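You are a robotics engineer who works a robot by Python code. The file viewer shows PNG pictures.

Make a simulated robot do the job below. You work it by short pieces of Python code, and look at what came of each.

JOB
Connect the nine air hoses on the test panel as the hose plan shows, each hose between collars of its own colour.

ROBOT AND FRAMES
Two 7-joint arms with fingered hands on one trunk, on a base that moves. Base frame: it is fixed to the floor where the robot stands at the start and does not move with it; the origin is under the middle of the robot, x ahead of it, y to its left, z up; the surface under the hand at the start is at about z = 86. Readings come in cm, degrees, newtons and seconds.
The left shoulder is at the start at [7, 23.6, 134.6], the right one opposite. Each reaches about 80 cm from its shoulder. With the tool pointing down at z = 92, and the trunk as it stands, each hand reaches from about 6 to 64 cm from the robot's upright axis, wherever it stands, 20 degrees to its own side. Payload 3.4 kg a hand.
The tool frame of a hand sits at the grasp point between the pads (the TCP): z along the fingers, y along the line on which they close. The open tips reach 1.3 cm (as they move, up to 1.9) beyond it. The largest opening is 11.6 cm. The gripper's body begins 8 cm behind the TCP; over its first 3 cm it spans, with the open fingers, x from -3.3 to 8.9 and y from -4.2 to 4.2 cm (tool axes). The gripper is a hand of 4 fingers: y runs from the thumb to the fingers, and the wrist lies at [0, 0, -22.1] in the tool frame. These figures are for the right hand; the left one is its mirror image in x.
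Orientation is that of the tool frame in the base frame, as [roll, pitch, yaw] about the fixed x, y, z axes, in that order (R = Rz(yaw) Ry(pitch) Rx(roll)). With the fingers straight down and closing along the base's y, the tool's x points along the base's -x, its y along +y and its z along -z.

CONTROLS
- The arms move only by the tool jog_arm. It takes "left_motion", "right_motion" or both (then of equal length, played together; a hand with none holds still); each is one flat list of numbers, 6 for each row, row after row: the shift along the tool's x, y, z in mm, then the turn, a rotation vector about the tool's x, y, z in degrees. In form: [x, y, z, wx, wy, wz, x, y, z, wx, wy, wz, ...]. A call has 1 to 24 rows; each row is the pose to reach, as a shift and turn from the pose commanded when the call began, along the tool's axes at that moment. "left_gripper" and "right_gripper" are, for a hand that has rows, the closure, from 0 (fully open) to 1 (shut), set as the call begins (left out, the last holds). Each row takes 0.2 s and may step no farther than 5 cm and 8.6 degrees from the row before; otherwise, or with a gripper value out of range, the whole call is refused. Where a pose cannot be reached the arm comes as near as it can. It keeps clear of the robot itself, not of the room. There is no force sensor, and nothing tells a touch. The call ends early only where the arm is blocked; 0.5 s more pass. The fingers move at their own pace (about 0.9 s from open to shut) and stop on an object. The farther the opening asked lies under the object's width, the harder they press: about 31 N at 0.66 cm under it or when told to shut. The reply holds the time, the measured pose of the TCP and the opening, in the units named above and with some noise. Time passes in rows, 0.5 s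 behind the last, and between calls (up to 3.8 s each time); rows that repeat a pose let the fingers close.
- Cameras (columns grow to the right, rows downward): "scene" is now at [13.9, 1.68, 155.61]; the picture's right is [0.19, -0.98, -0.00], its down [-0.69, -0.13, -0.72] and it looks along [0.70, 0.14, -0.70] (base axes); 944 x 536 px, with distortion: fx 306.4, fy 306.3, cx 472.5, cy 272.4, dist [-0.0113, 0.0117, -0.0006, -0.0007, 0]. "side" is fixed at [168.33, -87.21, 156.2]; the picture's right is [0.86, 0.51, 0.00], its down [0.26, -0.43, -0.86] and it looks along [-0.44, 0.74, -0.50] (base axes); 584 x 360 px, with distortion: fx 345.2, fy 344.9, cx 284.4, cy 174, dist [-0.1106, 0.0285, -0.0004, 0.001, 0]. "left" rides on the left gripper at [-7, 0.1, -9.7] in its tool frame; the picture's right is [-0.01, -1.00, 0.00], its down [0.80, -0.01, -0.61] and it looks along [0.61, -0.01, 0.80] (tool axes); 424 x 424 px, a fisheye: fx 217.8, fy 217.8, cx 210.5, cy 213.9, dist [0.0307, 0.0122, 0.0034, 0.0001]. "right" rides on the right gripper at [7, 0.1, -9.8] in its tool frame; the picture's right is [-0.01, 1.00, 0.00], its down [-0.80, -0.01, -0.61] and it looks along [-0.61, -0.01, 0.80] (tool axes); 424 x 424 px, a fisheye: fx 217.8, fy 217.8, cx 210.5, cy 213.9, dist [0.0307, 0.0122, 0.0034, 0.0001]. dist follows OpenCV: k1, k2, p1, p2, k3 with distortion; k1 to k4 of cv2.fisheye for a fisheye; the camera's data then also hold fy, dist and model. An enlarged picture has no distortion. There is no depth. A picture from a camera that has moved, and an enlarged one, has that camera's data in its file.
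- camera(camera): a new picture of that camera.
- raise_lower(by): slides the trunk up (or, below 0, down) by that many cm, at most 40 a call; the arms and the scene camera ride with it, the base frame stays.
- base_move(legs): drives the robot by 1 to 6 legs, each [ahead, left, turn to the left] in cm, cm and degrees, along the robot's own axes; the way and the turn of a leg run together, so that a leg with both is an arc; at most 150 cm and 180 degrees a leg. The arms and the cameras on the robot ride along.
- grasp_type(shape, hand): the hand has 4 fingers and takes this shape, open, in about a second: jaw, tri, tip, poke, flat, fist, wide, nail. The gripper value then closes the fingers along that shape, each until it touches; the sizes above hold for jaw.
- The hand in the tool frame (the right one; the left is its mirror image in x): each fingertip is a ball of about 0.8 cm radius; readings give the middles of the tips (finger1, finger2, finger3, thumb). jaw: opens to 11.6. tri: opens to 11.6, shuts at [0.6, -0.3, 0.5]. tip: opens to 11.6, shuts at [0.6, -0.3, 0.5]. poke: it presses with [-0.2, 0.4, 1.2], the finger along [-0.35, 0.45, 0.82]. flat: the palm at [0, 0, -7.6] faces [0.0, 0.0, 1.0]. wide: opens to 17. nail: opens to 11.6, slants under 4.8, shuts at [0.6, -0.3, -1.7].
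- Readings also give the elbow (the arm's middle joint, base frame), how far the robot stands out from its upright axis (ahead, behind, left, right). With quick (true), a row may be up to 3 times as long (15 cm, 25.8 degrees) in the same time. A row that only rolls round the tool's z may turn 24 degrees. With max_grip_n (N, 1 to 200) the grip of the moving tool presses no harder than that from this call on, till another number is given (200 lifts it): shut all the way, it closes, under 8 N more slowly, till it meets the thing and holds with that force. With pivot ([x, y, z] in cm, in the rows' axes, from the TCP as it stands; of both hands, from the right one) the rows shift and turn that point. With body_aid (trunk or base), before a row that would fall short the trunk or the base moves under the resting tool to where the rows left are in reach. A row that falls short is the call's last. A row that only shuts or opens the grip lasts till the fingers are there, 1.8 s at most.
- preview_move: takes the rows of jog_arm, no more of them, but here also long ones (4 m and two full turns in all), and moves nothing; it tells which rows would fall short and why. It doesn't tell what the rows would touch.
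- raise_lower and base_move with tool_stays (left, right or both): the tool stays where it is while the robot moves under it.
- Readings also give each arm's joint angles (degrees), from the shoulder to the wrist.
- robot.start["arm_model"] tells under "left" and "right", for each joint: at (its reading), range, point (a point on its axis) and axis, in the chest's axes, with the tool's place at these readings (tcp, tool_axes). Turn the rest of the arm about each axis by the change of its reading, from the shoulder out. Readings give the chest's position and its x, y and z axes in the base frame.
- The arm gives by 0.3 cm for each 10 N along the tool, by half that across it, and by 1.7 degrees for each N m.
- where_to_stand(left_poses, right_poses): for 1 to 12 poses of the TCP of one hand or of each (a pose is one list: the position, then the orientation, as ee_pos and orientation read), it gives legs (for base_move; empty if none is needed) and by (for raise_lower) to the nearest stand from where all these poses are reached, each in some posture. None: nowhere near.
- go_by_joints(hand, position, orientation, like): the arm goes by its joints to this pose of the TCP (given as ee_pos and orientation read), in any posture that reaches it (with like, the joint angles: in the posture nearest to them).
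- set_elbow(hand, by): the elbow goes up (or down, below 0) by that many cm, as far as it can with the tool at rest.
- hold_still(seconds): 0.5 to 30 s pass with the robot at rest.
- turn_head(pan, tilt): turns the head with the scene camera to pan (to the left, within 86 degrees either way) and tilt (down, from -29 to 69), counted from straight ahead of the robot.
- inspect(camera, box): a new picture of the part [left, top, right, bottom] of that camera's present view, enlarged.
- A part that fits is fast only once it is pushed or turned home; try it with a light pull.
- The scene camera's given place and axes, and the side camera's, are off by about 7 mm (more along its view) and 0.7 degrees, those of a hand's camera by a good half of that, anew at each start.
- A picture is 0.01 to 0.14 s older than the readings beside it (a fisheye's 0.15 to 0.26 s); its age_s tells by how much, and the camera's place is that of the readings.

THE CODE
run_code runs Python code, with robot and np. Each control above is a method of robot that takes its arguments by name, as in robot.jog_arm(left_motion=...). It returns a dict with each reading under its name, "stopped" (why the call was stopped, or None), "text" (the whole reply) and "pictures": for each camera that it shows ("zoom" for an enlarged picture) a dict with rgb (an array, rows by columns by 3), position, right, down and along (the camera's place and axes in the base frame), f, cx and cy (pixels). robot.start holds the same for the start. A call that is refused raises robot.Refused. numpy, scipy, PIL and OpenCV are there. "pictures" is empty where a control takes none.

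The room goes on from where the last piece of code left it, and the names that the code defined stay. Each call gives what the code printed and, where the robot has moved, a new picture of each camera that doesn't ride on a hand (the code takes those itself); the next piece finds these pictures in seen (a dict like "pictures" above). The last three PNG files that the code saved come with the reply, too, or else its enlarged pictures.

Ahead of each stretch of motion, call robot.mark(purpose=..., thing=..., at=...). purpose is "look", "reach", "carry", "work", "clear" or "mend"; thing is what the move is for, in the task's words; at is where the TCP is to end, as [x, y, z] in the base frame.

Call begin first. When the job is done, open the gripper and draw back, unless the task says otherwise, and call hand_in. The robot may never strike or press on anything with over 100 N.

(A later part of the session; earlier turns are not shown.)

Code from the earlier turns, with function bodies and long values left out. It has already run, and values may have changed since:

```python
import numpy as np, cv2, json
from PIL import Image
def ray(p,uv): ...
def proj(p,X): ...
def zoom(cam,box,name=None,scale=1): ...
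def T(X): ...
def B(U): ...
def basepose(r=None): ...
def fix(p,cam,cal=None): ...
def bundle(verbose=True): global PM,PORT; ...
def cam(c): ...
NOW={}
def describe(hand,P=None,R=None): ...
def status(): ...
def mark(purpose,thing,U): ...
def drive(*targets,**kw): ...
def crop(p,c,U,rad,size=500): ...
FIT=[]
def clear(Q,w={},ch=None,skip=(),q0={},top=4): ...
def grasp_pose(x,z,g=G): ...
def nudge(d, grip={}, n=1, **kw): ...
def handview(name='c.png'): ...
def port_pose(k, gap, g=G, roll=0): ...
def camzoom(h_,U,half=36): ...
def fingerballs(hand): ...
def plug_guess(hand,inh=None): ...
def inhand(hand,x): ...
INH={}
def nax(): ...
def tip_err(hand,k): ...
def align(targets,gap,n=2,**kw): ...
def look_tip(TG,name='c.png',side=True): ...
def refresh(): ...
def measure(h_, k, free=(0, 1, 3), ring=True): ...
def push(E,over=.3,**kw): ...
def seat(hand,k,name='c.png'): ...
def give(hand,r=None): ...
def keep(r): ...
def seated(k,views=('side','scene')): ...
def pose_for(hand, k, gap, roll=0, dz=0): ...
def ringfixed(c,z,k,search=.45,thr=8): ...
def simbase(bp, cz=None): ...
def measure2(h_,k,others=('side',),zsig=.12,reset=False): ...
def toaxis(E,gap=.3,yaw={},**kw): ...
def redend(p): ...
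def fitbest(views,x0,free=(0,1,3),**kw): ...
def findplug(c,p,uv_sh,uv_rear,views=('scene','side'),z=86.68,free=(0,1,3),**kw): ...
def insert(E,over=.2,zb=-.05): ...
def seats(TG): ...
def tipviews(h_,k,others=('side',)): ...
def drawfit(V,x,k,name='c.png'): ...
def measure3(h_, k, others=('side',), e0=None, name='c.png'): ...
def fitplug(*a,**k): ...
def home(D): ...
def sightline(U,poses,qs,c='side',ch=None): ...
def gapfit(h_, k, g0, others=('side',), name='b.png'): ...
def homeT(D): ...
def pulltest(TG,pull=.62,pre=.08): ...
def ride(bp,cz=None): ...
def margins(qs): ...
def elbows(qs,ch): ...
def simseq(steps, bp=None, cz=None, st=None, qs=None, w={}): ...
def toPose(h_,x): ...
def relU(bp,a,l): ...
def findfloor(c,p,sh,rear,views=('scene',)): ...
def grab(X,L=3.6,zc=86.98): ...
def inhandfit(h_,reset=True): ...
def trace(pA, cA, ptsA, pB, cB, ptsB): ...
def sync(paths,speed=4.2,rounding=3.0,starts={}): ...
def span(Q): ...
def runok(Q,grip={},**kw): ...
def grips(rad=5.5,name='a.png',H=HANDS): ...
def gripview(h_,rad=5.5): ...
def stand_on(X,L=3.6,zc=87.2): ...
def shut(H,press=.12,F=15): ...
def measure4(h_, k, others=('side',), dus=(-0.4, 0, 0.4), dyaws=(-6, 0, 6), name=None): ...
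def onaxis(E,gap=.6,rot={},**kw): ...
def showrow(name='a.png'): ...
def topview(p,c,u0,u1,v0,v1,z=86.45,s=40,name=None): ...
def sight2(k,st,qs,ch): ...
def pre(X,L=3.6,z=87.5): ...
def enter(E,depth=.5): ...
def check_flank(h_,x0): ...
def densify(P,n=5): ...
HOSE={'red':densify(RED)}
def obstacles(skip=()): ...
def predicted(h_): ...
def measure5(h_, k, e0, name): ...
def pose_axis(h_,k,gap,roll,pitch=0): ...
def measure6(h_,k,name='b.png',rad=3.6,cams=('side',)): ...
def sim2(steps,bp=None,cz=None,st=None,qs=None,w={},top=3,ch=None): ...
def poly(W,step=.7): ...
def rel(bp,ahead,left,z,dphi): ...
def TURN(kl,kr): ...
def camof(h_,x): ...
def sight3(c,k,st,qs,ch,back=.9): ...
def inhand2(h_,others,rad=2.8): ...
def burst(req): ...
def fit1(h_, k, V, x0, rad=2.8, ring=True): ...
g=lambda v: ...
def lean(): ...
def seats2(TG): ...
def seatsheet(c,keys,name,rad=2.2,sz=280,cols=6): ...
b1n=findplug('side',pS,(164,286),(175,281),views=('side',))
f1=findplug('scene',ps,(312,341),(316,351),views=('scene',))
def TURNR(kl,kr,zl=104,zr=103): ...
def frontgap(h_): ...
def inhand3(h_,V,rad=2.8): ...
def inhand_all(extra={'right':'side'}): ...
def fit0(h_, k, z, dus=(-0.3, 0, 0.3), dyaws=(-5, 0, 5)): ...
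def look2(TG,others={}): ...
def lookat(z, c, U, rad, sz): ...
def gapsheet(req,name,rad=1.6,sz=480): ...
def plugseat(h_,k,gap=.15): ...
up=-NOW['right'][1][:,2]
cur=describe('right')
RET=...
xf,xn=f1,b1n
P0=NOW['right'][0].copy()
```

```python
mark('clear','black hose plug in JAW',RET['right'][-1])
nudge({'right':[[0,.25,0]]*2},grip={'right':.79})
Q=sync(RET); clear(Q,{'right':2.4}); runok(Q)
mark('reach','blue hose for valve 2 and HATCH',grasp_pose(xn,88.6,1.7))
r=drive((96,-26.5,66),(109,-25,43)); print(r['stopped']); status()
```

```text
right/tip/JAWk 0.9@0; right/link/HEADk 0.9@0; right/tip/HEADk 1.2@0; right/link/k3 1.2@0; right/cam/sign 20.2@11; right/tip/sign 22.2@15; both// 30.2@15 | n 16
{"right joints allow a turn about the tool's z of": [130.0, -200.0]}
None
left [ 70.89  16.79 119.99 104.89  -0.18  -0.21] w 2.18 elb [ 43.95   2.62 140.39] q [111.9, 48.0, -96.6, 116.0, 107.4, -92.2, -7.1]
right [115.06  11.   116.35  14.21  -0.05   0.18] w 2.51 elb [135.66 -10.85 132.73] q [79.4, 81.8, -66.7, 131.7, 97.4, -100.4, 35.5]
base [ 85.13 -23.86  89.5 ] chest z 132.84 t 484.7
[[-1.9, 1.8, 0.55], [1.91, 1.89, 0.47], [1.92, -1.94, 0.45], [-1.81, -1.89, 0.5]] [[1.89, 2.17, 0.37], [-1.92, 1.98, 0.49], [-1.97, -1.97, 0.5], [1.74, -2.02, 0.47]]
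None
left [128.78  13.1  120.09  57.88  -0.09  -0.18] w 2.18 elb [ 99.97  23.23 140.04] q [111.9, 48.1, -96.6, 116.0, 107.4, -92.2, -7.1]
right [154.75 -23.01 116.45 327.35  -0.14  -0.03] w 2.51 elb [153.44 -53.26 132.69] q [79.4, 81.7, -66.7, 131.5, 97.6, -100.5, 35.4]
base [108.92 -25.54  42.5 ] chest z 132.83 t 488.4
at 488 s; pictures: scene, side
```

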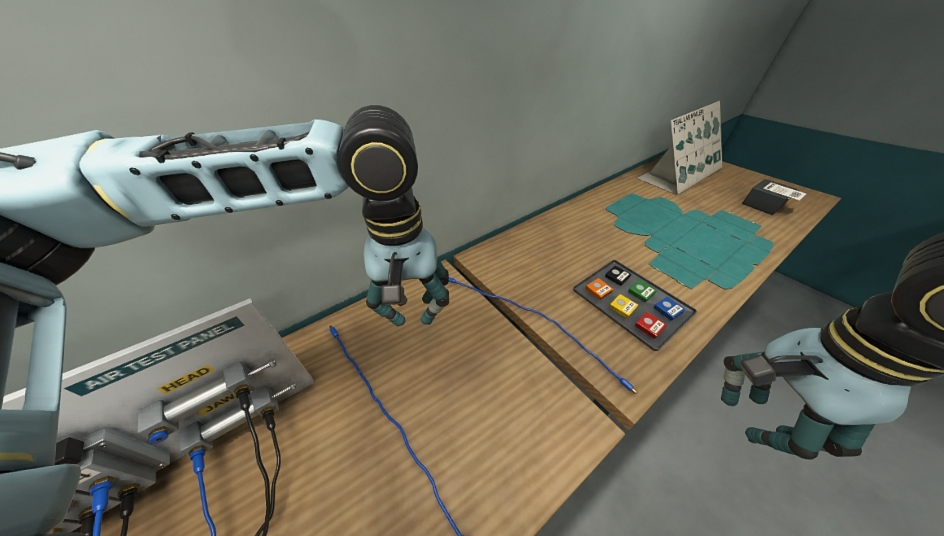

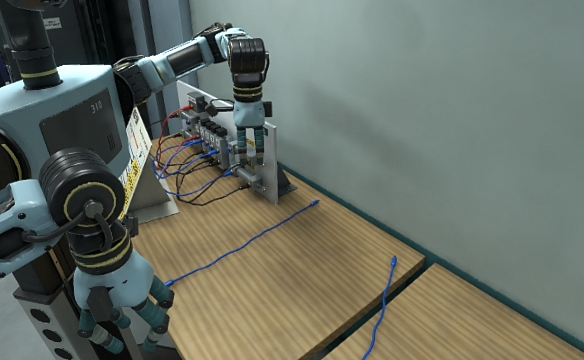

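```python
xn=b1n.copy(); xn[:2]+=[-.2,0]
PICK={'right':[[xn[0]+12,-11,103,290],grasp_pose(xn,88.6,1.7)]}
Q=sync(PICK); clear(Q,{'right':2.5}); runok(Q)
```

```text
both// 12.7@9; right/cam/k3 23.8@13; right/link/k3 24.3@13; right/tip/k3 24.5@13; right/link/sign 24.7@13; right/tip/sign 24.9@13 | n 14
{"right joints allow a turn about the tool's z of": [80.0, -340.0]}
None
left [128.76  13.13 119.98  57.88  -0.25  -0.23] w 2.18 elb [100.03  23.5  140.09] q [111.9, 48.0, -96.5, 115.9, 107.5, -92.3, -7.1]
right [120.7   -8.15  88.95 273.37   0.33  -0.14] w 2.51 elb [145.61 -25.74 113.61] q [47.3, 8.3, -102.7, 109.5, 44.2, -89.1, 145.6]
base [108.92 -25.53  42.5 ] chest z 132.65 t 492.5
[[-1.9, 1.8, 0.55], [1.91, 1.89, 0.47], [1.92, -1.94, 0.45], [-1.81, -1.89, 0.5]] [[1.89, 2.17, 0.37], [-1.92, 1.98, 0.49], [-1.97, -1.97, 0.5], [1.74, -2.02, 0.47]]
at 493 s; pictures: scene, side
```

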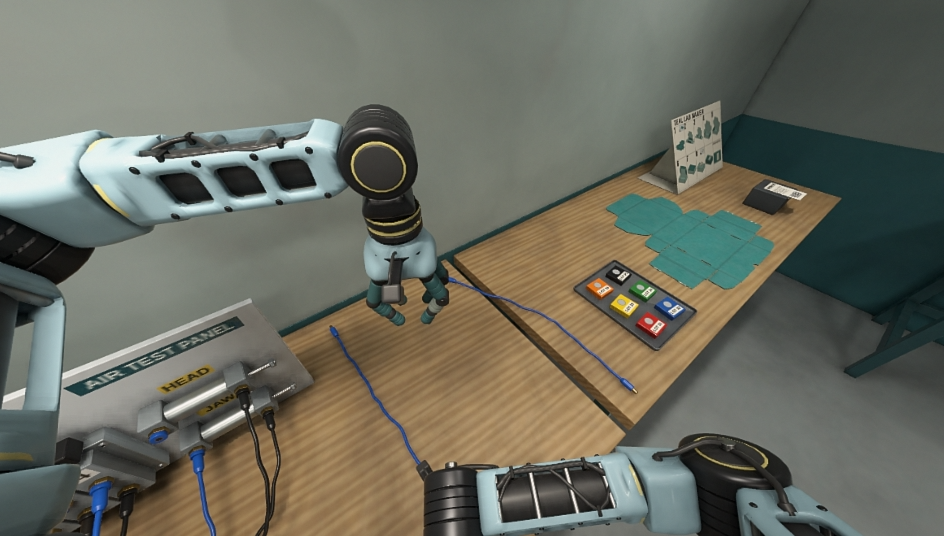

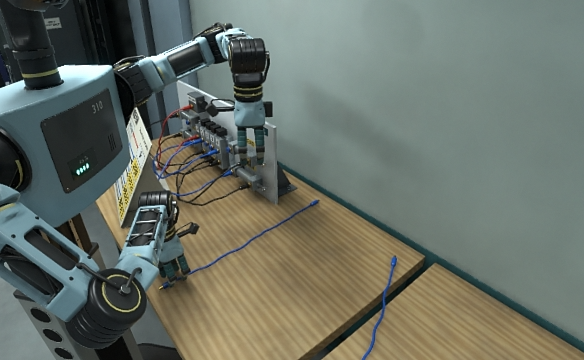

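```python
FIT.clear(); X={'right':check_flank('right',xn)}; showrow()
```

```text
right plug [120.84 -11.79  86.68 272.58   0.  ] 0.43 in hand [-3.64 -0.07  2.26] yaw -0.8
at 493 s; pictures: a.png
```

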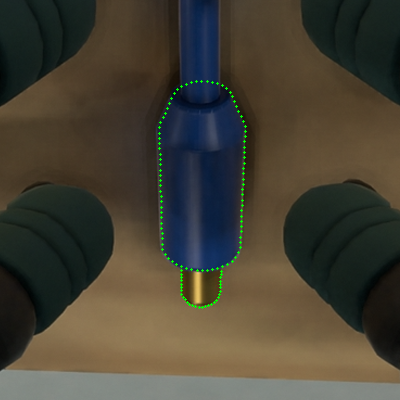

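```python
gr=grasp_pose(X['right'],87.2,1.7)
pre(X); grab(X); print(frontgap('right'))
if frontgap('right')>2.0:
    DR={'right':[gr+[1.2,0,4,2],[138,-11.5,95,286],[155,-13.5,96,303]],'left':[[128.5,14,118,64],[127.5,18,110,88],[126.5,22,101,108]]}
    mark('carry','blue hose for valve 2 and HATCH',DR['right'][-1])
    Q=sync(DR); clear(Q,{'left':2.6,'right':1}); runok(Q,{'left':.77,'right':1},max_grip_n=10)
grips()
```

```text
right [120.45  -8.09  87.24 272.54   0.15   0.52] [[1.83, 0.79, 0.28], [-1.93, 1.63, 0.41], [-1.9, -0.83, 0.29], [1.89, -1.04, 0.26]] 1.07
2.46
left/fore/plate 13.4@10; both// 14.4@2; left/elbow/plate 14.5@10; left/link/plate 15.7@10; left/upper/sign 16.4@10; left/elbow/sign 24.2@10 | n 11
{"left joints allow a turn about the tool's z of": [200.0, -140.0], "right joints allow a turn about the tool's z of": [110.0, -240.0]}
None
left [126.79  22.08 100.97 107.83  -0.1    0.13] w 2.68 elb [ 97.79  24.34 132.61] q [93.3, 54.5, -110.9, 107.1, 86.4, -72.0, 28.2]
right [155.18 -13.71  95.17 302.61  -0.49  -0.15] w 0.91 elb [156.58 -43.12 126.3 ] q [68.3, 57.4, -92.9, 110.3, 71.4, -74.2, 65.6]
base [108.92 -25.53  42.5 ] chest z 132.71 t 498.5
[[-1.88, 2.12, 0.48], [1.85, 2.07, 0.44], [1.87, -2.2, 0.44], [-1.73, -2.15, 0.47]] [[1.83, 0.79, 0.28], [-1.9, 1.39, 0.37], [-1.92, -1.0, 0.37], [1.89, -1.04, 0.26]]
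at 499 s; pictures: scene, side, a.png
```

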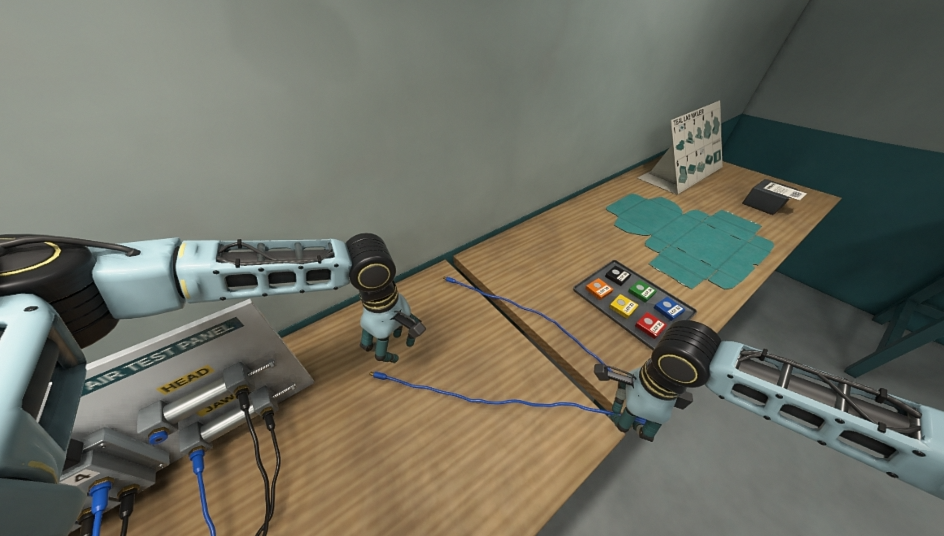

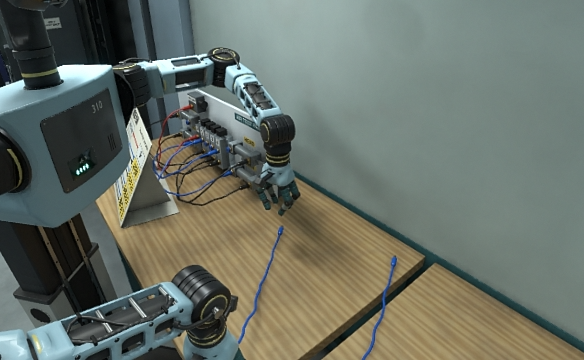

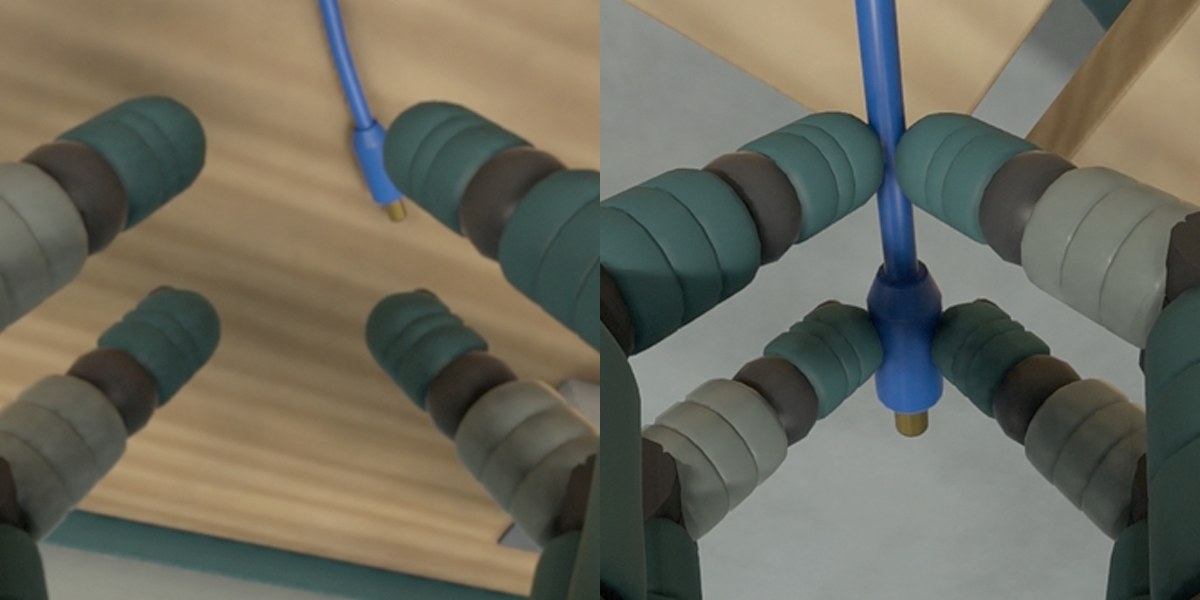

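```python
FIT.clear(); ps=cam('scene')
xf=findplug('scene',ps,(374,374.5),(386,377),views=('scene',)); showrow()
bp=basepose(); gl=grasp_pose(xf,92,1.7)
INH['left']=(np.array([3.55,.15,.8]),np.array([1,0,.05])); INH['right']=(np.array([-3.6,.2,.87]),np.array([-1,.04,.07]))
LIFT={'left':[gl+[.8,-1,0,0],[127.5,21,105,128],rel(bp,43.5,19,116,90)],'right':[[155.5,-13.8,98,304],[157,-16,107,308],rel(bp,41.5,-29,114.5,-90)]}
def TURNH():
    a,b=pose_axis('left','HATCHb',.9,-20,-1),pose_axis('right','2b',.9,0,-1)
    return {'left':[[48.5,19.3,110,168,0,0],[50.5,20,106.5,128,0,-10],[53.8,21.4,103.5,96,1,-19],a],'right':[[91,18,109,12,0,0],[80.5,19.3,105.5,55,0,0],[73,21,101.5,86,2,0],b]}
s2,q2,c2=sim2([{'left':[grasp_pose(xf,87.2,1.7)]},LIFT,('ride',(68,-24,90)),TURNH()],w={'left':1.1,'right':1.1},top=8); print(s2)
print(sight3('side','2b',s2,q2,c2),sight3('side','HATCHb',s2,q2,c2),sight3('scene','HATCHb',s2,q2,c2),sight3('left','2b',s2,q2,c2),sight3('right','HATCHb',s2,q2,c2))
```

```text
[121.25  27.46  86.68 129.77   0.  ] 0.46
left/fore/plate 6.9@5; left/elbow/plate 10.0@5; left/upper/plate 11.5@5; left/wrist/plate 12.2@5; left/palm/plate 13.3@5; left/fore/caps 13.5@5; left/link/plate 13.5@5; left/flange/plate 13.7@5; left/upper/sign 14.9@5; left/elbow/sign 20.4@5; both// 29.0@0 | n 6
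    {'left': ([77, 50, -116, 91, 80, -55, 43], 'min 30@j3'), 'right': ([68, 57, -93, 110, 71, -74, 66], 'min 33@j4')} {'left': array([ 99.,  23., 127.]), 'right': array([156., -43., 126.])}
left/fore/plate 7.3@0; left/elbow/plate 10.5@0; left/upper/plate 12.0@0; left/wrist/plate 12.7@0; left/palm/plate 13.8@0; left/link/plate 14.0@0; left/flange/plate 14.2@0; left/tip/plate 14.2@0; left/upper/sign 15.1@0; left/elbow/sign 20.8@0; both// 29.5@5 | n 9
    span max 49.9
    {'left': ([107, 52, -100, 111, 101, -89, 58], 'min 25@j6'), 'right': ([87, 71, -80, 116, 93, -97, 46], 'min 17@j6')} {'left': array([ 98.,  23., 138.]), 'right': array([155., -49., 133.])}
('ride', (68, -24, 90)) {'left': array([ 49. ,  19.5, 116. , 180. ,   0. ,   0. ]), 'right': array([ 97. ,  17.5, 114.5, 360. ,  -0. ,   0. ])}
left/link/red 0.3@12; left/tip/red 0.6@12; right/tip/1b 1.0@14; right/tip/b1 1.3@14; right/link/1b 1.8@14; left/cam/sign 2.0@12; left/link/AIR 2.0@14; right/link/b1 2.2@14; left/link/sign 3.3@2; left/tip/sign 3.5@2; both// 8.1@14 | n 15
    span max 47.0
    {'left': ([87, 50, -104, 103, 96, -58, -39], 'min 40@j4'), 'right': ([76, 23, -95, 92, 74, -80, -17], 'min 35@j6')} {'left': array([ 25.,   3., 131.]), 'right': array([100.,   8., 126.])}
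{'left': array([ 55.03,  22.55, 102.13,  91.18,   1.69, -20.  ]), 'right': array([ 72.48,  21.93,  98.51, 447.91,   3.  ,   0.  ])}
('side', '2b', None, [('rlink', 0.0), ('rtip', 0.2), ('3b', 2.3), ('valves', 2.9)]) ('side', 'HATCHb', None, [('rpalm', -1.2), ('relbow', -0.4), ('rflange', 0.4), ('rcam', 0.8)]) ('scene', 'HATCHb', None, [('llink', 0.2), ('ltip', 0.8), ('lpalm', 1.4), ('red', 1.8)]) ('left', '2b', array([-128.,  -31.]), [('rlink', -0.8), ('rtip', -0.6), ('red', 0.2), ('llink', 0.3)]) ('right', 'HATCHb', array([205.,  63.]), [('ltip', 0.6), ('rlink', 1.5), ('llink', 2.0), ('caps', 3.2)])
at 499 s; pictures: a.png
```

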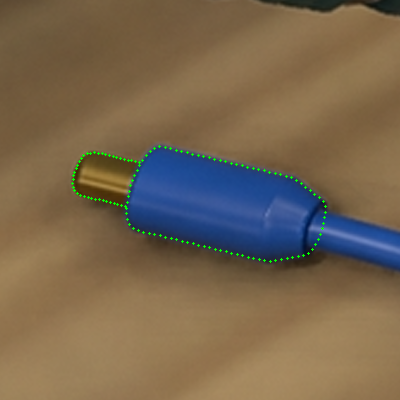

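```python
mark('reach','far plug of the blue hose for valve 2 and HATCH',grasp_pose(xf,88.6,1.7))
Q=sync({'left':[grasp_pose(xf,88.6,1.7)]}); runok(Q)
```

```text
{"left joints allow a turn about the tool's z of": [220.0, -130.0]}
None
left [123.36  24.4   88.83 129.78  -0.01  -0.3 ] w 2.68 elb [ 98.11  23.91 128.19] q [80.2, 52.9, -117.2, 96.5, 78.0, -55.9, 46.1]
right [155.08 -13.66  95.2  302.67  -0.47  -0.14] w 0.91 elb [156.87 -43.14 126.52] q [69.6, 57.3, -94.3, 110.4, 71.8, -73.7, 66.0]
base [108.92 -25.53  42.5 ] chest z 132.71 t 500.3
[[-1.88, 2.12, 0.48], [1.85, 2.07, 0.44], [1.87, -2.2, 0.44], [-1.73, -2.15, 0.47]] [[1.83, 0.79, 0.28], [-1.9, 1.39, 0.37], [-1.92, -1.0, 0.37], [1.89, -1.04, 0.26]]
at 500 s; pictures: scene, side
```

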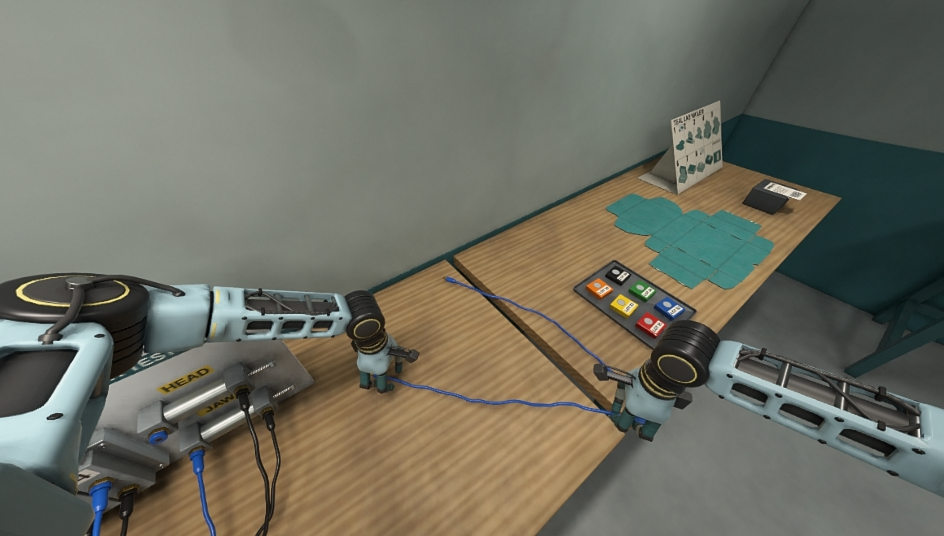

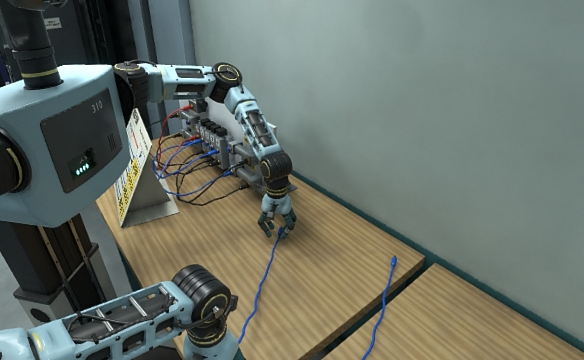

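```python
FIT.clear(); X={'left':check_flank('left',xf)}; showrow()
```

```text
left plug [121.38  27.57  86.68 130.23   0.  ] 0.35 in hand [3.73 0.55 2.14] yaw 0.4
at 500 s; pictures: a.png
```

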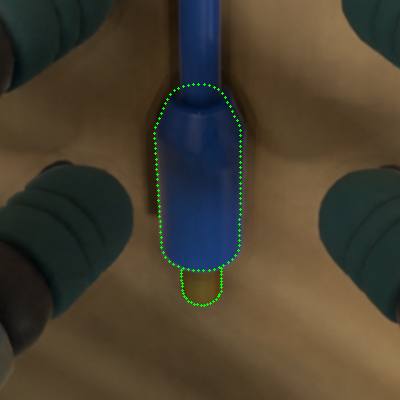

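```python
gl=grasp_pose(X['left'],92,1.7)
LIFT={'left':[gl+[1,-1.2,0,0],[126.5,21,105,130],rel(bp,43.5,19,116,90)],'right':[[155,-13.6,98,304],[157,-16,107,308],rel(bp,41.5,-29,114.8,-90)]}
pre(X); grab(X); print(frontgap('left'),frontgap('right'))
if min(frontgap('left'),frontgap('right'))>2.0:
    mark('carry','blue hose for valve 2 and HATCH',[55,22.5,102.1])
    Q=sync(LIFT); span(Q); runok(Q,{'left':1,'right':1},max_grip_n=10)
grips()
```

```text
left [123.62  24.68  87.23 130.31   0.29  -0.37] [[-1.91, 0.96, 0.24], [1.89, 1.23, 0.41], [1.88, -1.19, 0.26], [-1.79, -0.83, 0.34]] 0.91
2.42 2.3899999999999997
span [49.6 48.6 48.2 48.1 48.  48.  48.  48.  48.1]
{"left joints allow a turn about the tool's z of": [230.0, -110.0], "right joints allow a turn about the tool's z of": [120.0, -210.0]}
None
left [128.27  18.15 115.93 132.18  -0.09   0.02] w 0.72 elb [ 98.2   23.87 138.31] q [108.5, 53.1, -102.1, 113.2, 101.2, -88.1, 58.5]
right [159.05 -18.95 114.92 312.42   0.09  -0.  ] w 0.9 elb [155.64 -49.32 133.27] q [87.3, 72.3, -79.5, 118.6, 93.0, -97.4, 46.5]
base [108.92 -25.53  42.5 ] chest z 133.14 t 504.8
[[-1.91, 0.96, 0.24], [1.89, 1.23, 0.41], [1.88, -1.22, 0.39], [-1.75, -0.81, 0.35]] [[1.83, 0.79, 0.28], [-1.9, 1.39, 0.37], [-1.92, -1.0, 0.37], [1.89, -1.04, 0.26]]
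at 505 s; pictures: scene, side, a.png
```

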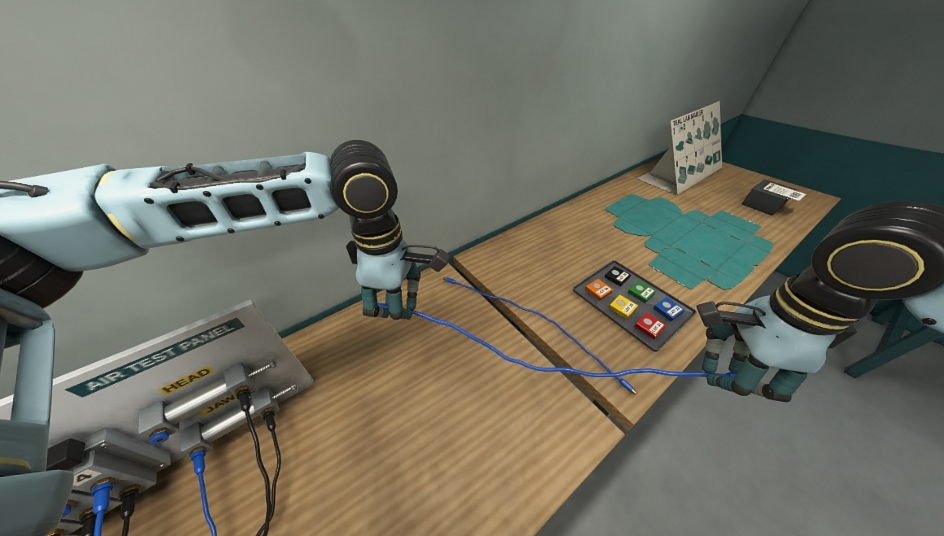

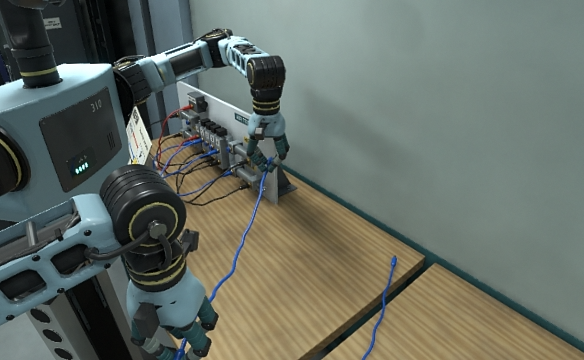

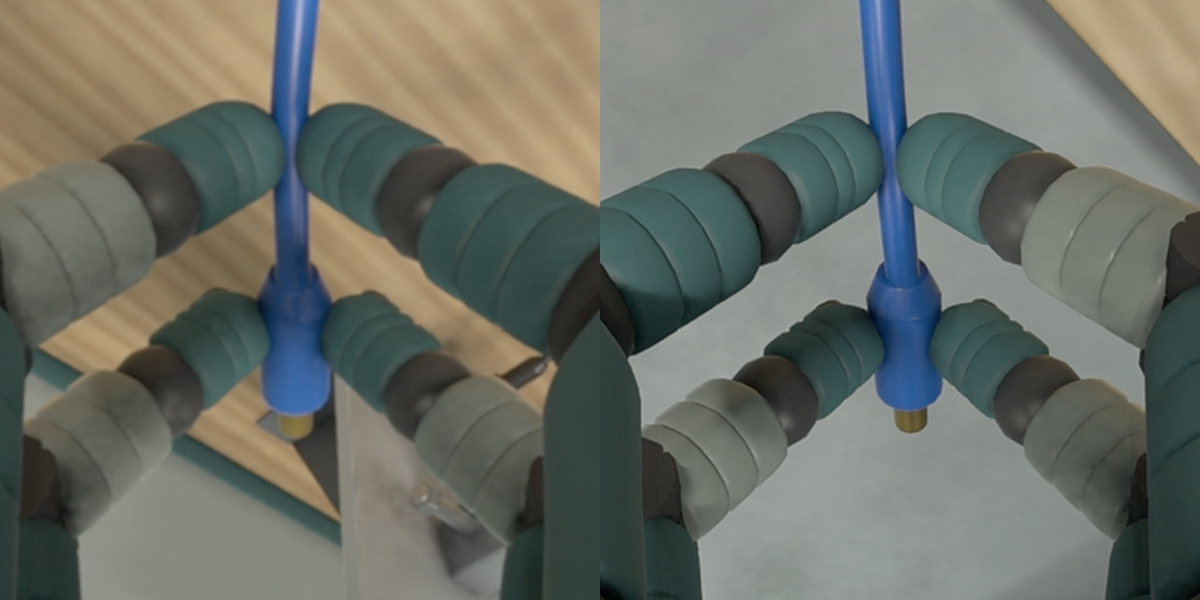

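```python
r=drive((92,-26.5,68),(68,-24,90)); print(r['stopped']); status(); print(frontgap('left'),frontgap('right'))
```

```text
None
left [ 49.87  20.01 115.84 178.95  -0.25   0.  ] w 0.71 elb [ 25.14   2.09 138.51] q [108.5, 53.2, -102.0, 113.2, 101.2, -88.2, 58.5]
right [ 97.96  16.95 114.95 359.07   0.11  -0.22] w 0.91 elb [117.66  -6.37 133.17] q [87.3, 72.3, -79.5, 118.6, 93.1, -97.4, 46.6]
base [ 68.4  -24.19  89.  ] chest z 133.11 t 508.4
2.45 2.3899999999999997
at 508 s; pictures: scene, side
```

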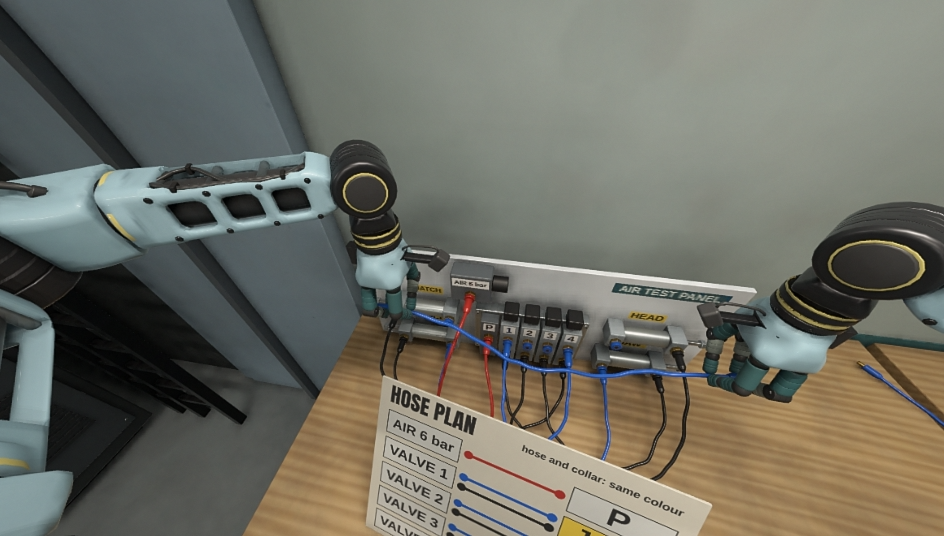

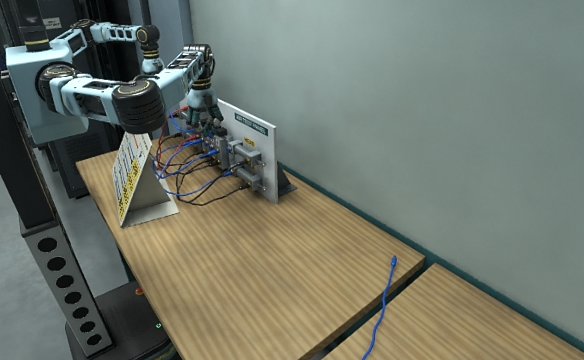

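```python
zs=zoom('scene',[380,260,620,396])
II=inhand_all({'left':'scene','right':'side'})
q=fix(zs,'scene'); im=cv2.resize(zs['rgb'],None,fx=1.5,fy=1.5,interpolation=cv2.INTER_CUBIC)
for U in list(PORT.values())+list(HOSE['red'][::2]):
    uv=np.array(proj(q,B(U)))*1.5+.3; cv2.circle(im,(int(round(uv[0])),int(round(uv[1]))),2,(0,255,0),-1)
Image.fromarray(im).save('b.png')
```

```text
left ['left', 'scene'] (array([3.12, 0.14, 0.49]), array([ 1.  , -0.  ,  0.04])) 0.21
right ['right', 'side'] (array([-3.89,  0.22,  0.96]), array([-1.  ,  0.05,  0.08])) 0.34
at 509 s; pictures: a.png, b.png
```

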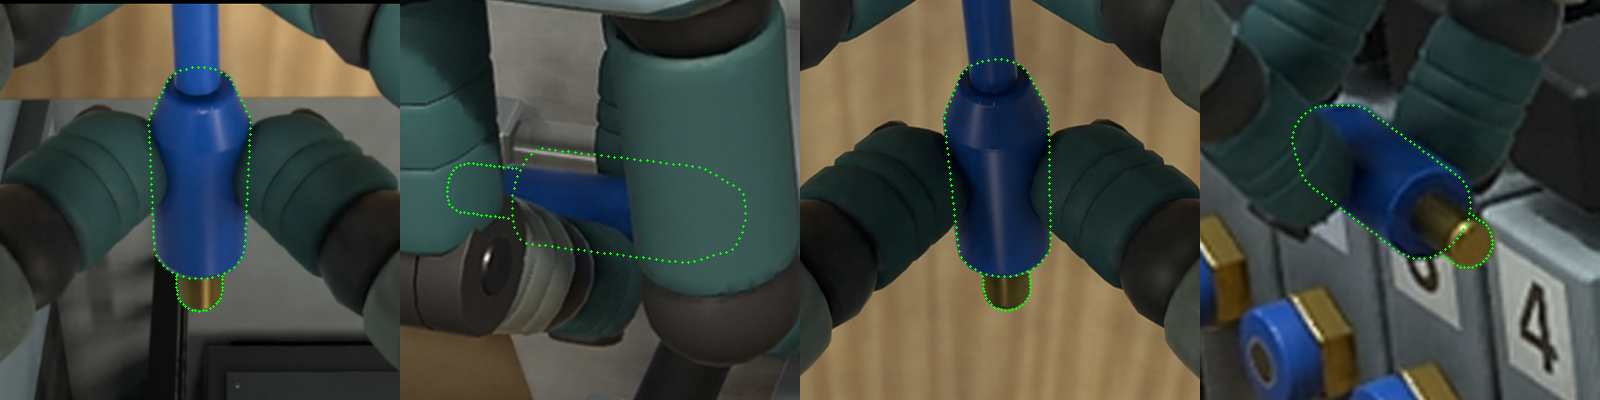

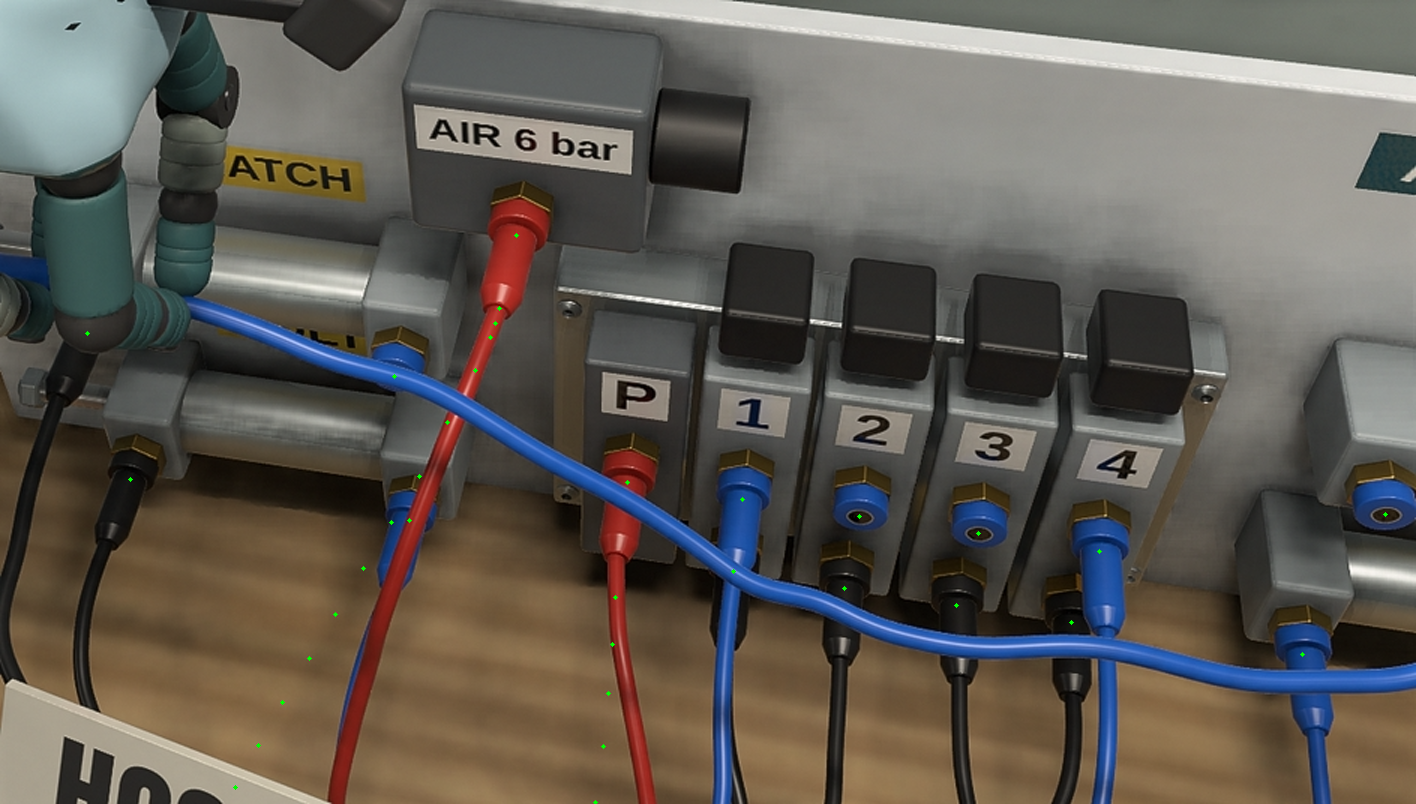

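```python
INH['left']=(np.array([3.42,.14,.77]),np.array([1,0,.045])); INH['right']=(np.array([-3.82,.22,.92]),II['right'][1]); TG={'left':'HATCHb','right':'2b'}
a,b=pose_axis('left','HATCHb',.85,-22,-1),pose_axis('right','2b',.85,0,-1)
PT={'left':[[49,20.4,110,168,0,0],[50.3,21.2,106.3,128,0,-10],[53.3,22,103.3,96,1,-21],a],'right':[[91,18,109,12,0,0],[80.5,19.3,105.5,55,0,0],[73,21,101.5,86,2,0],b]}
Q=sync(PT); span(Q); clear(Q,{'left':1.0,'right':1.0},top=8); print(a,b)
mark('carry','blue hose plugs to valve 2 and HATCH',PT['right'][-1]); runok(Q)
```

```text
span [47.1 44.9 42.1 39.9 37.8 35.8 33.8 31.7 29.6 27.3 25.  22.7 20.4 18.7 17.8]
left/link/red 0.9@14; right/tip/1b 1.1@14; left/tip/red 1.3@12; right/tip/b1 1.3@14; right/link/1b 1.8@14; left/link/AIR 2.1@14; right/link/b1 2.2@14; left/cam/sign 2.4@12; left/link/sign 4.3@2; left/tip/sign 4.5@2; both// 8.3@14 | n 15
[ 55.02  22.73 102.12  91.16   1.39 -22.  ] [72.45 21.75 98.5  87.27  3.75  0.  ]
{"left joints allow a turn about the tool's z of": [130.0, -210.0], "right joints allow a turn about the tool's z of": [220.0, -160.0]}
None
left [ 55.11  22.78 102.1   91.14   1.5  -21.9 ] w 0.7 elb [ 24.85   2.48 131.57] q [86.2, 53.7, -104.2, 105.9, 96.1, -55.7, -40.5]
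right [72.47 21.7  98.4  87.37  3.93 -0.02] w 0.87 elb [100.22   8.45 126.51] q [74.8, 21.6, -94.5, 93.4, 71.1, -79.9, -14.1]
base [ 68.4 -24.2  89. ] chest z 133.39 t 512.3
[[-1.91, 0.96, 0.24], [1.91, 1.18, 0.46], [1.88, -1.22, 0.39], [-1.75, -0.81, 0.35]] [[1.83, 0.79, 0.28], [-1.9, 1.39, 0.37], [-1.92, -1.0, 0.37], [1.96, -0.97, 0.38]]
at 512 s; pictures: scene, side
```

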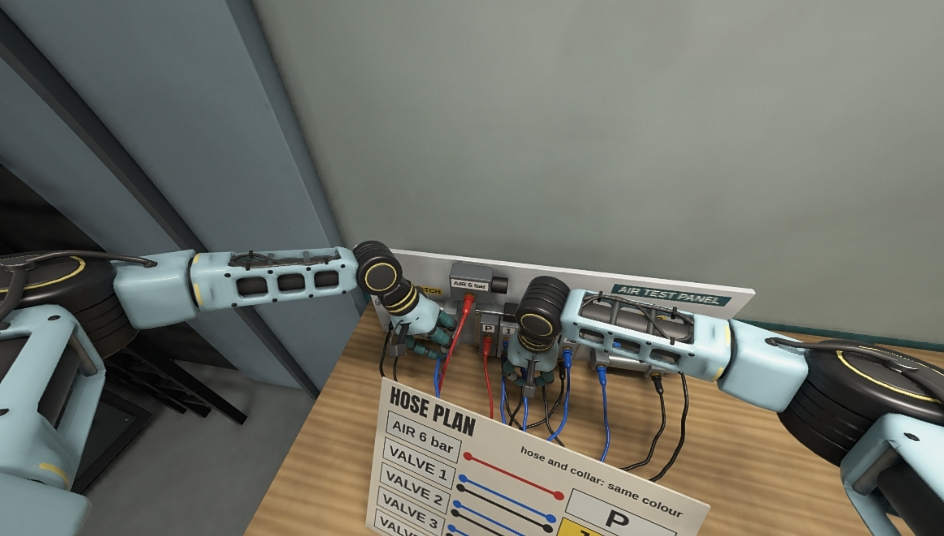

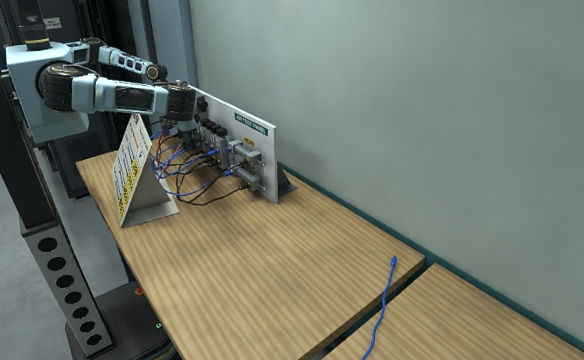

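```python
E,XX,Z=look2(TG,[('side','2b'),('scene','HATCHb'),('right','HATCHb')])
```

```text
left HATCHb err [-0.09 -0.79 -0.07] ang [90.91 -0.9 ] sc 0.31 ring [ 0.08 -0.04 -0.02] inhand [3.39 0.1  0.75]
right 2b err [-0.06 -1.24 -0.08] ang [90.4  -0.81] sc 0.36 ring [ 0.1  -0.02 -0.02] inhand [-3.38  0.2   0.89]
right ring None
at 512 s; pictures: a.png, b.png
```

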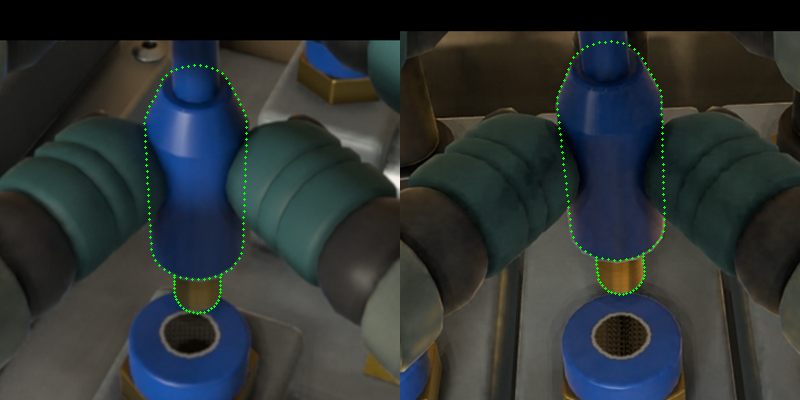

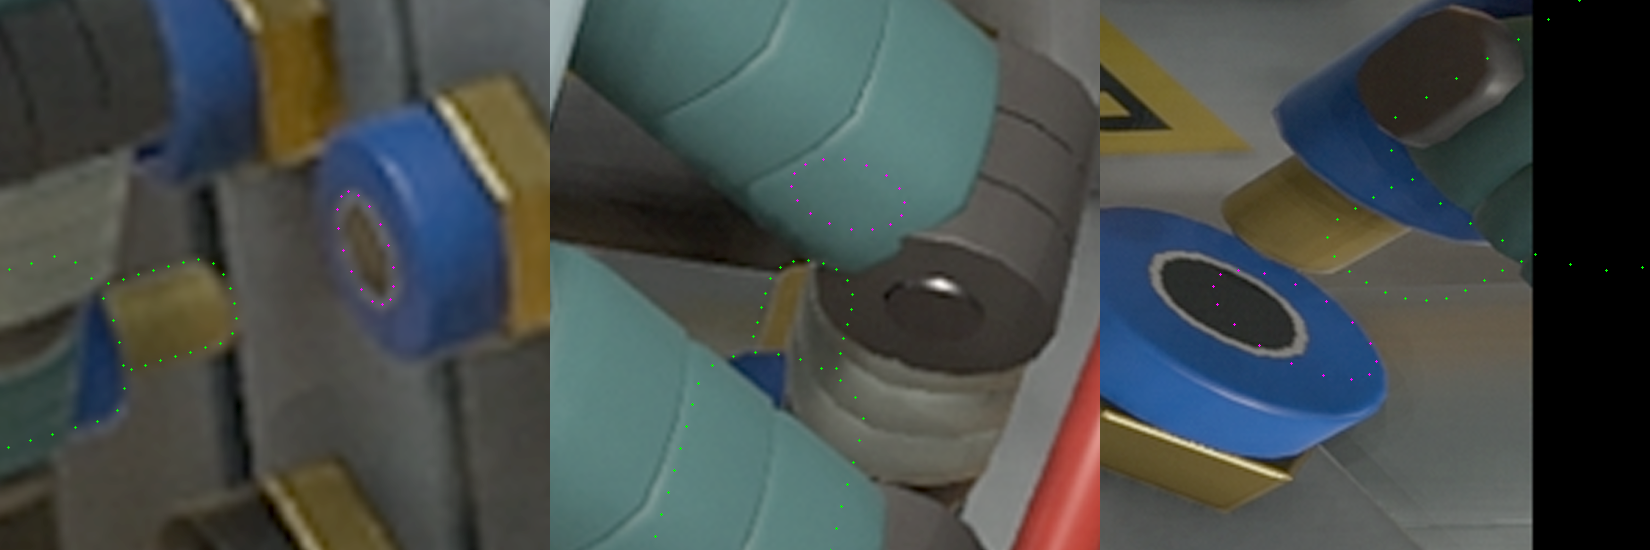

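```python
def shiftto(z,c,k,uv_crop,v):
    # move the camera so that port k lands on the pixel uv of the crop v
    q=fix(v,c); d=T(ray(q,np.array(uv_crop,float))); o=T(q['position']); off=(o+d*((PORT[k]-o)@d))-PORT[k]
    z2=dict(z); z2['position']=np.array(z['position'])-B(off); return z2,off
v=crop(Z[4],'right',PORT['HATCHb']-nax()*.8,2.2,550); zr,off=shiftto(Z[4],'right','HATCHb',(128,304),v); print(off)
zl,_=ringfixed('left',Z[0],'HATCHb'); x=XX['HATCHb']; d=T(zl['position'])-x[:3]; d/=d[2]; ims=[]
for dz in (-.15,0,.15):
    drawfit([('right',crop(zr,'right',PORT['HATCHb']-nax()*.6,2.2,550))],x+np.r_[d*dz,0,0],'HATCHb','b.png'); ims.append(np.array(Image.open('b.png')))
Image.fromarray(np.hstack(ims)).save('b.png'); print(d)
```

```text
[ 0.2   0.13 -0.24]
[-0.4  -1.12  1.  ]
at 512 s; pictures: b.png
```

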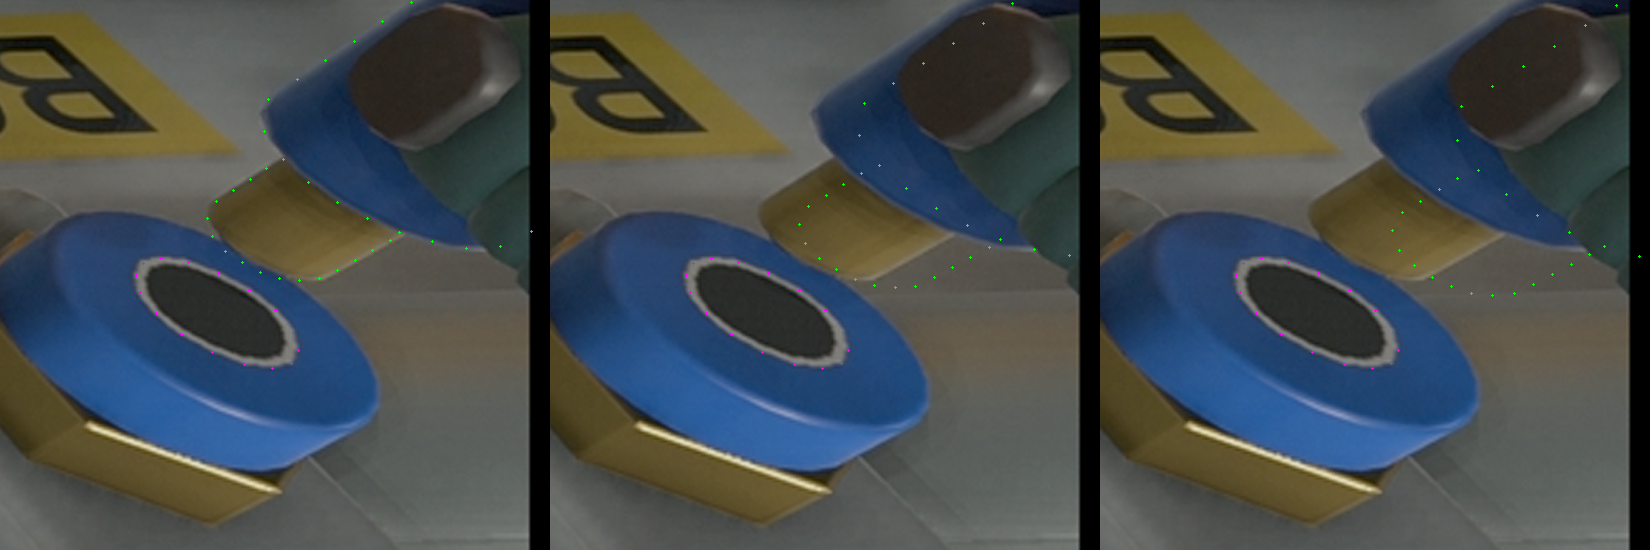

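```python
E={'left':np.array([-.03,-.62,-.22]),'right':np.array([-.06,-1.23,-.11])}
s,a_=INH['left']; INH['left']=(np.array([3.56,.1,.91]),a_); INH['right']=(np.array([-3.42,.2,.92]),INH['right'][1])
mark('work','blue hose plugs into valve 2 and HATCH',NOW['right'][0]+np.array([.06,2.4,.11]))
onaxis(E,.33)
```

```text
at 514 s; pictures: scene, side
```

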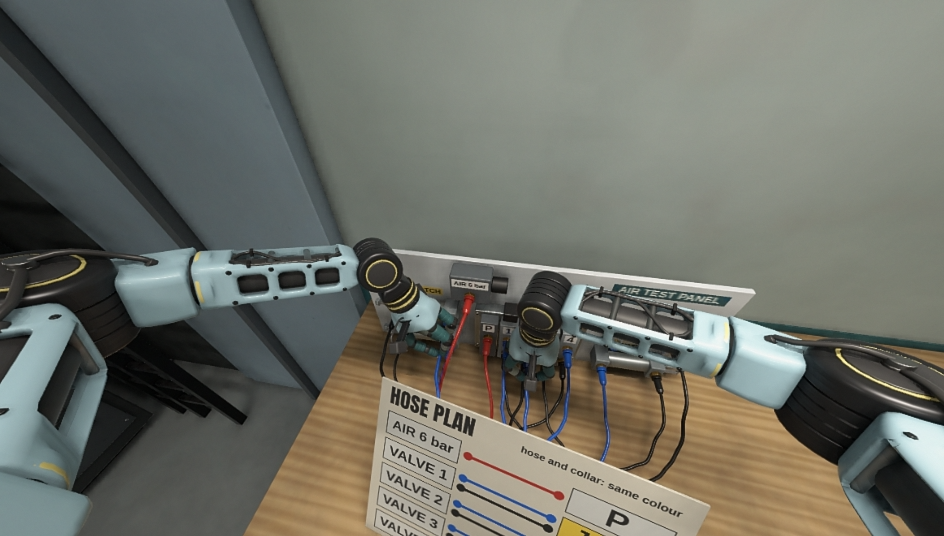

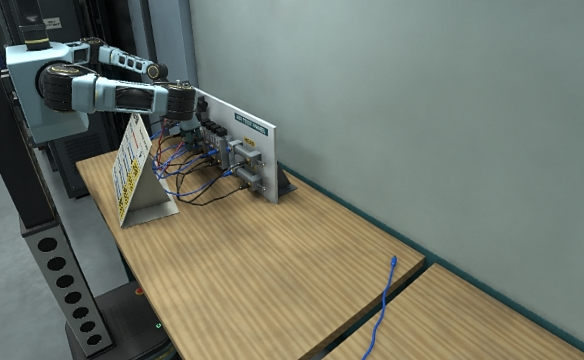

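```python
E,XX,Z=look2(TG,[('side','2b'),('right','HATCHb')])
zr,o=ringfixed('right',Z[3],'HATCHb',.6); print(o)
drawfit([('side',crop(Z[2],'side',PORT['2b']-nax()*.6,2.2,550))],XX['2b'],'2b','b.png'); i1=np.array(Image.open('b.png'))
v=crop(zr,'right',PORT['HATCHb']-nax()*.6,2.2,550); drawfit([('right',v)],XX['HATCHb'],'HATCHb','b.png')
Image.fromarray(np.hstack([i1,np.array(Image.open('b.png'))])).save('b.png')
```

```text
left HATCHb err [-0.07 -0.45  0.18] ang [90.88 -0.87] sc 0.34 ring [ 0.14 -0.01  0.04] inhand [3.53 0.11 0.91]
right 2b err [ 0.14 -0.32  0.04] ang [89.97 -0.76] sc 0.35 ring [0.1  0.09 0.11] inhand [-3.35  0.17  0.92]
right ring None
None
at 514 s; pictures: a.png, b.png
```

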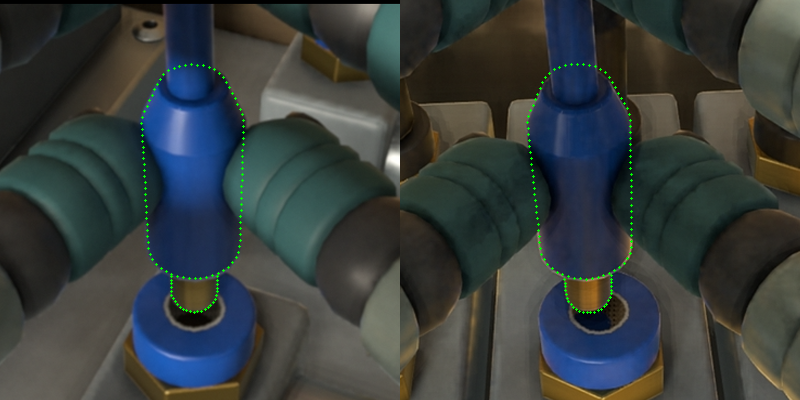

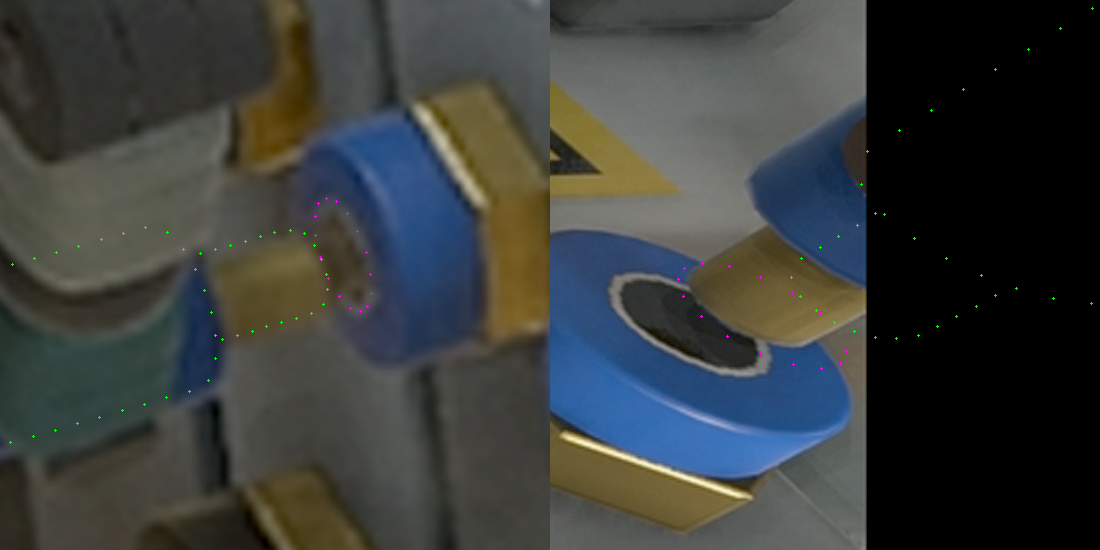

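```python
zr,off=shiftto(Z[3],'right','HATCHb',(139,325),v); print(off)
zl,_=ringfixed('left',Z[0],'HATCHb'); x=XX['HATCHb']; d=T(zl['position'])-x[:3]; d/=d[2]; ims=[]
for dz in (-.24,-.16,-.08):
    drawfit([('right',crop(zr,'right',PORT['HATCHb']-nax()*.4,2.0,550))],x+np.r_[d*dz,0,0],'HATCHb','b.png'); ims.append(np.array(Image.open('b.png')))
Image.fromarray(np.hstack(ims)).save('b.png'); print(d)
```

```text
[ 0.26  0.29 -0.07]
[-0.39 -1.12  1.  ]
at 514 s; pictures: b.png
```

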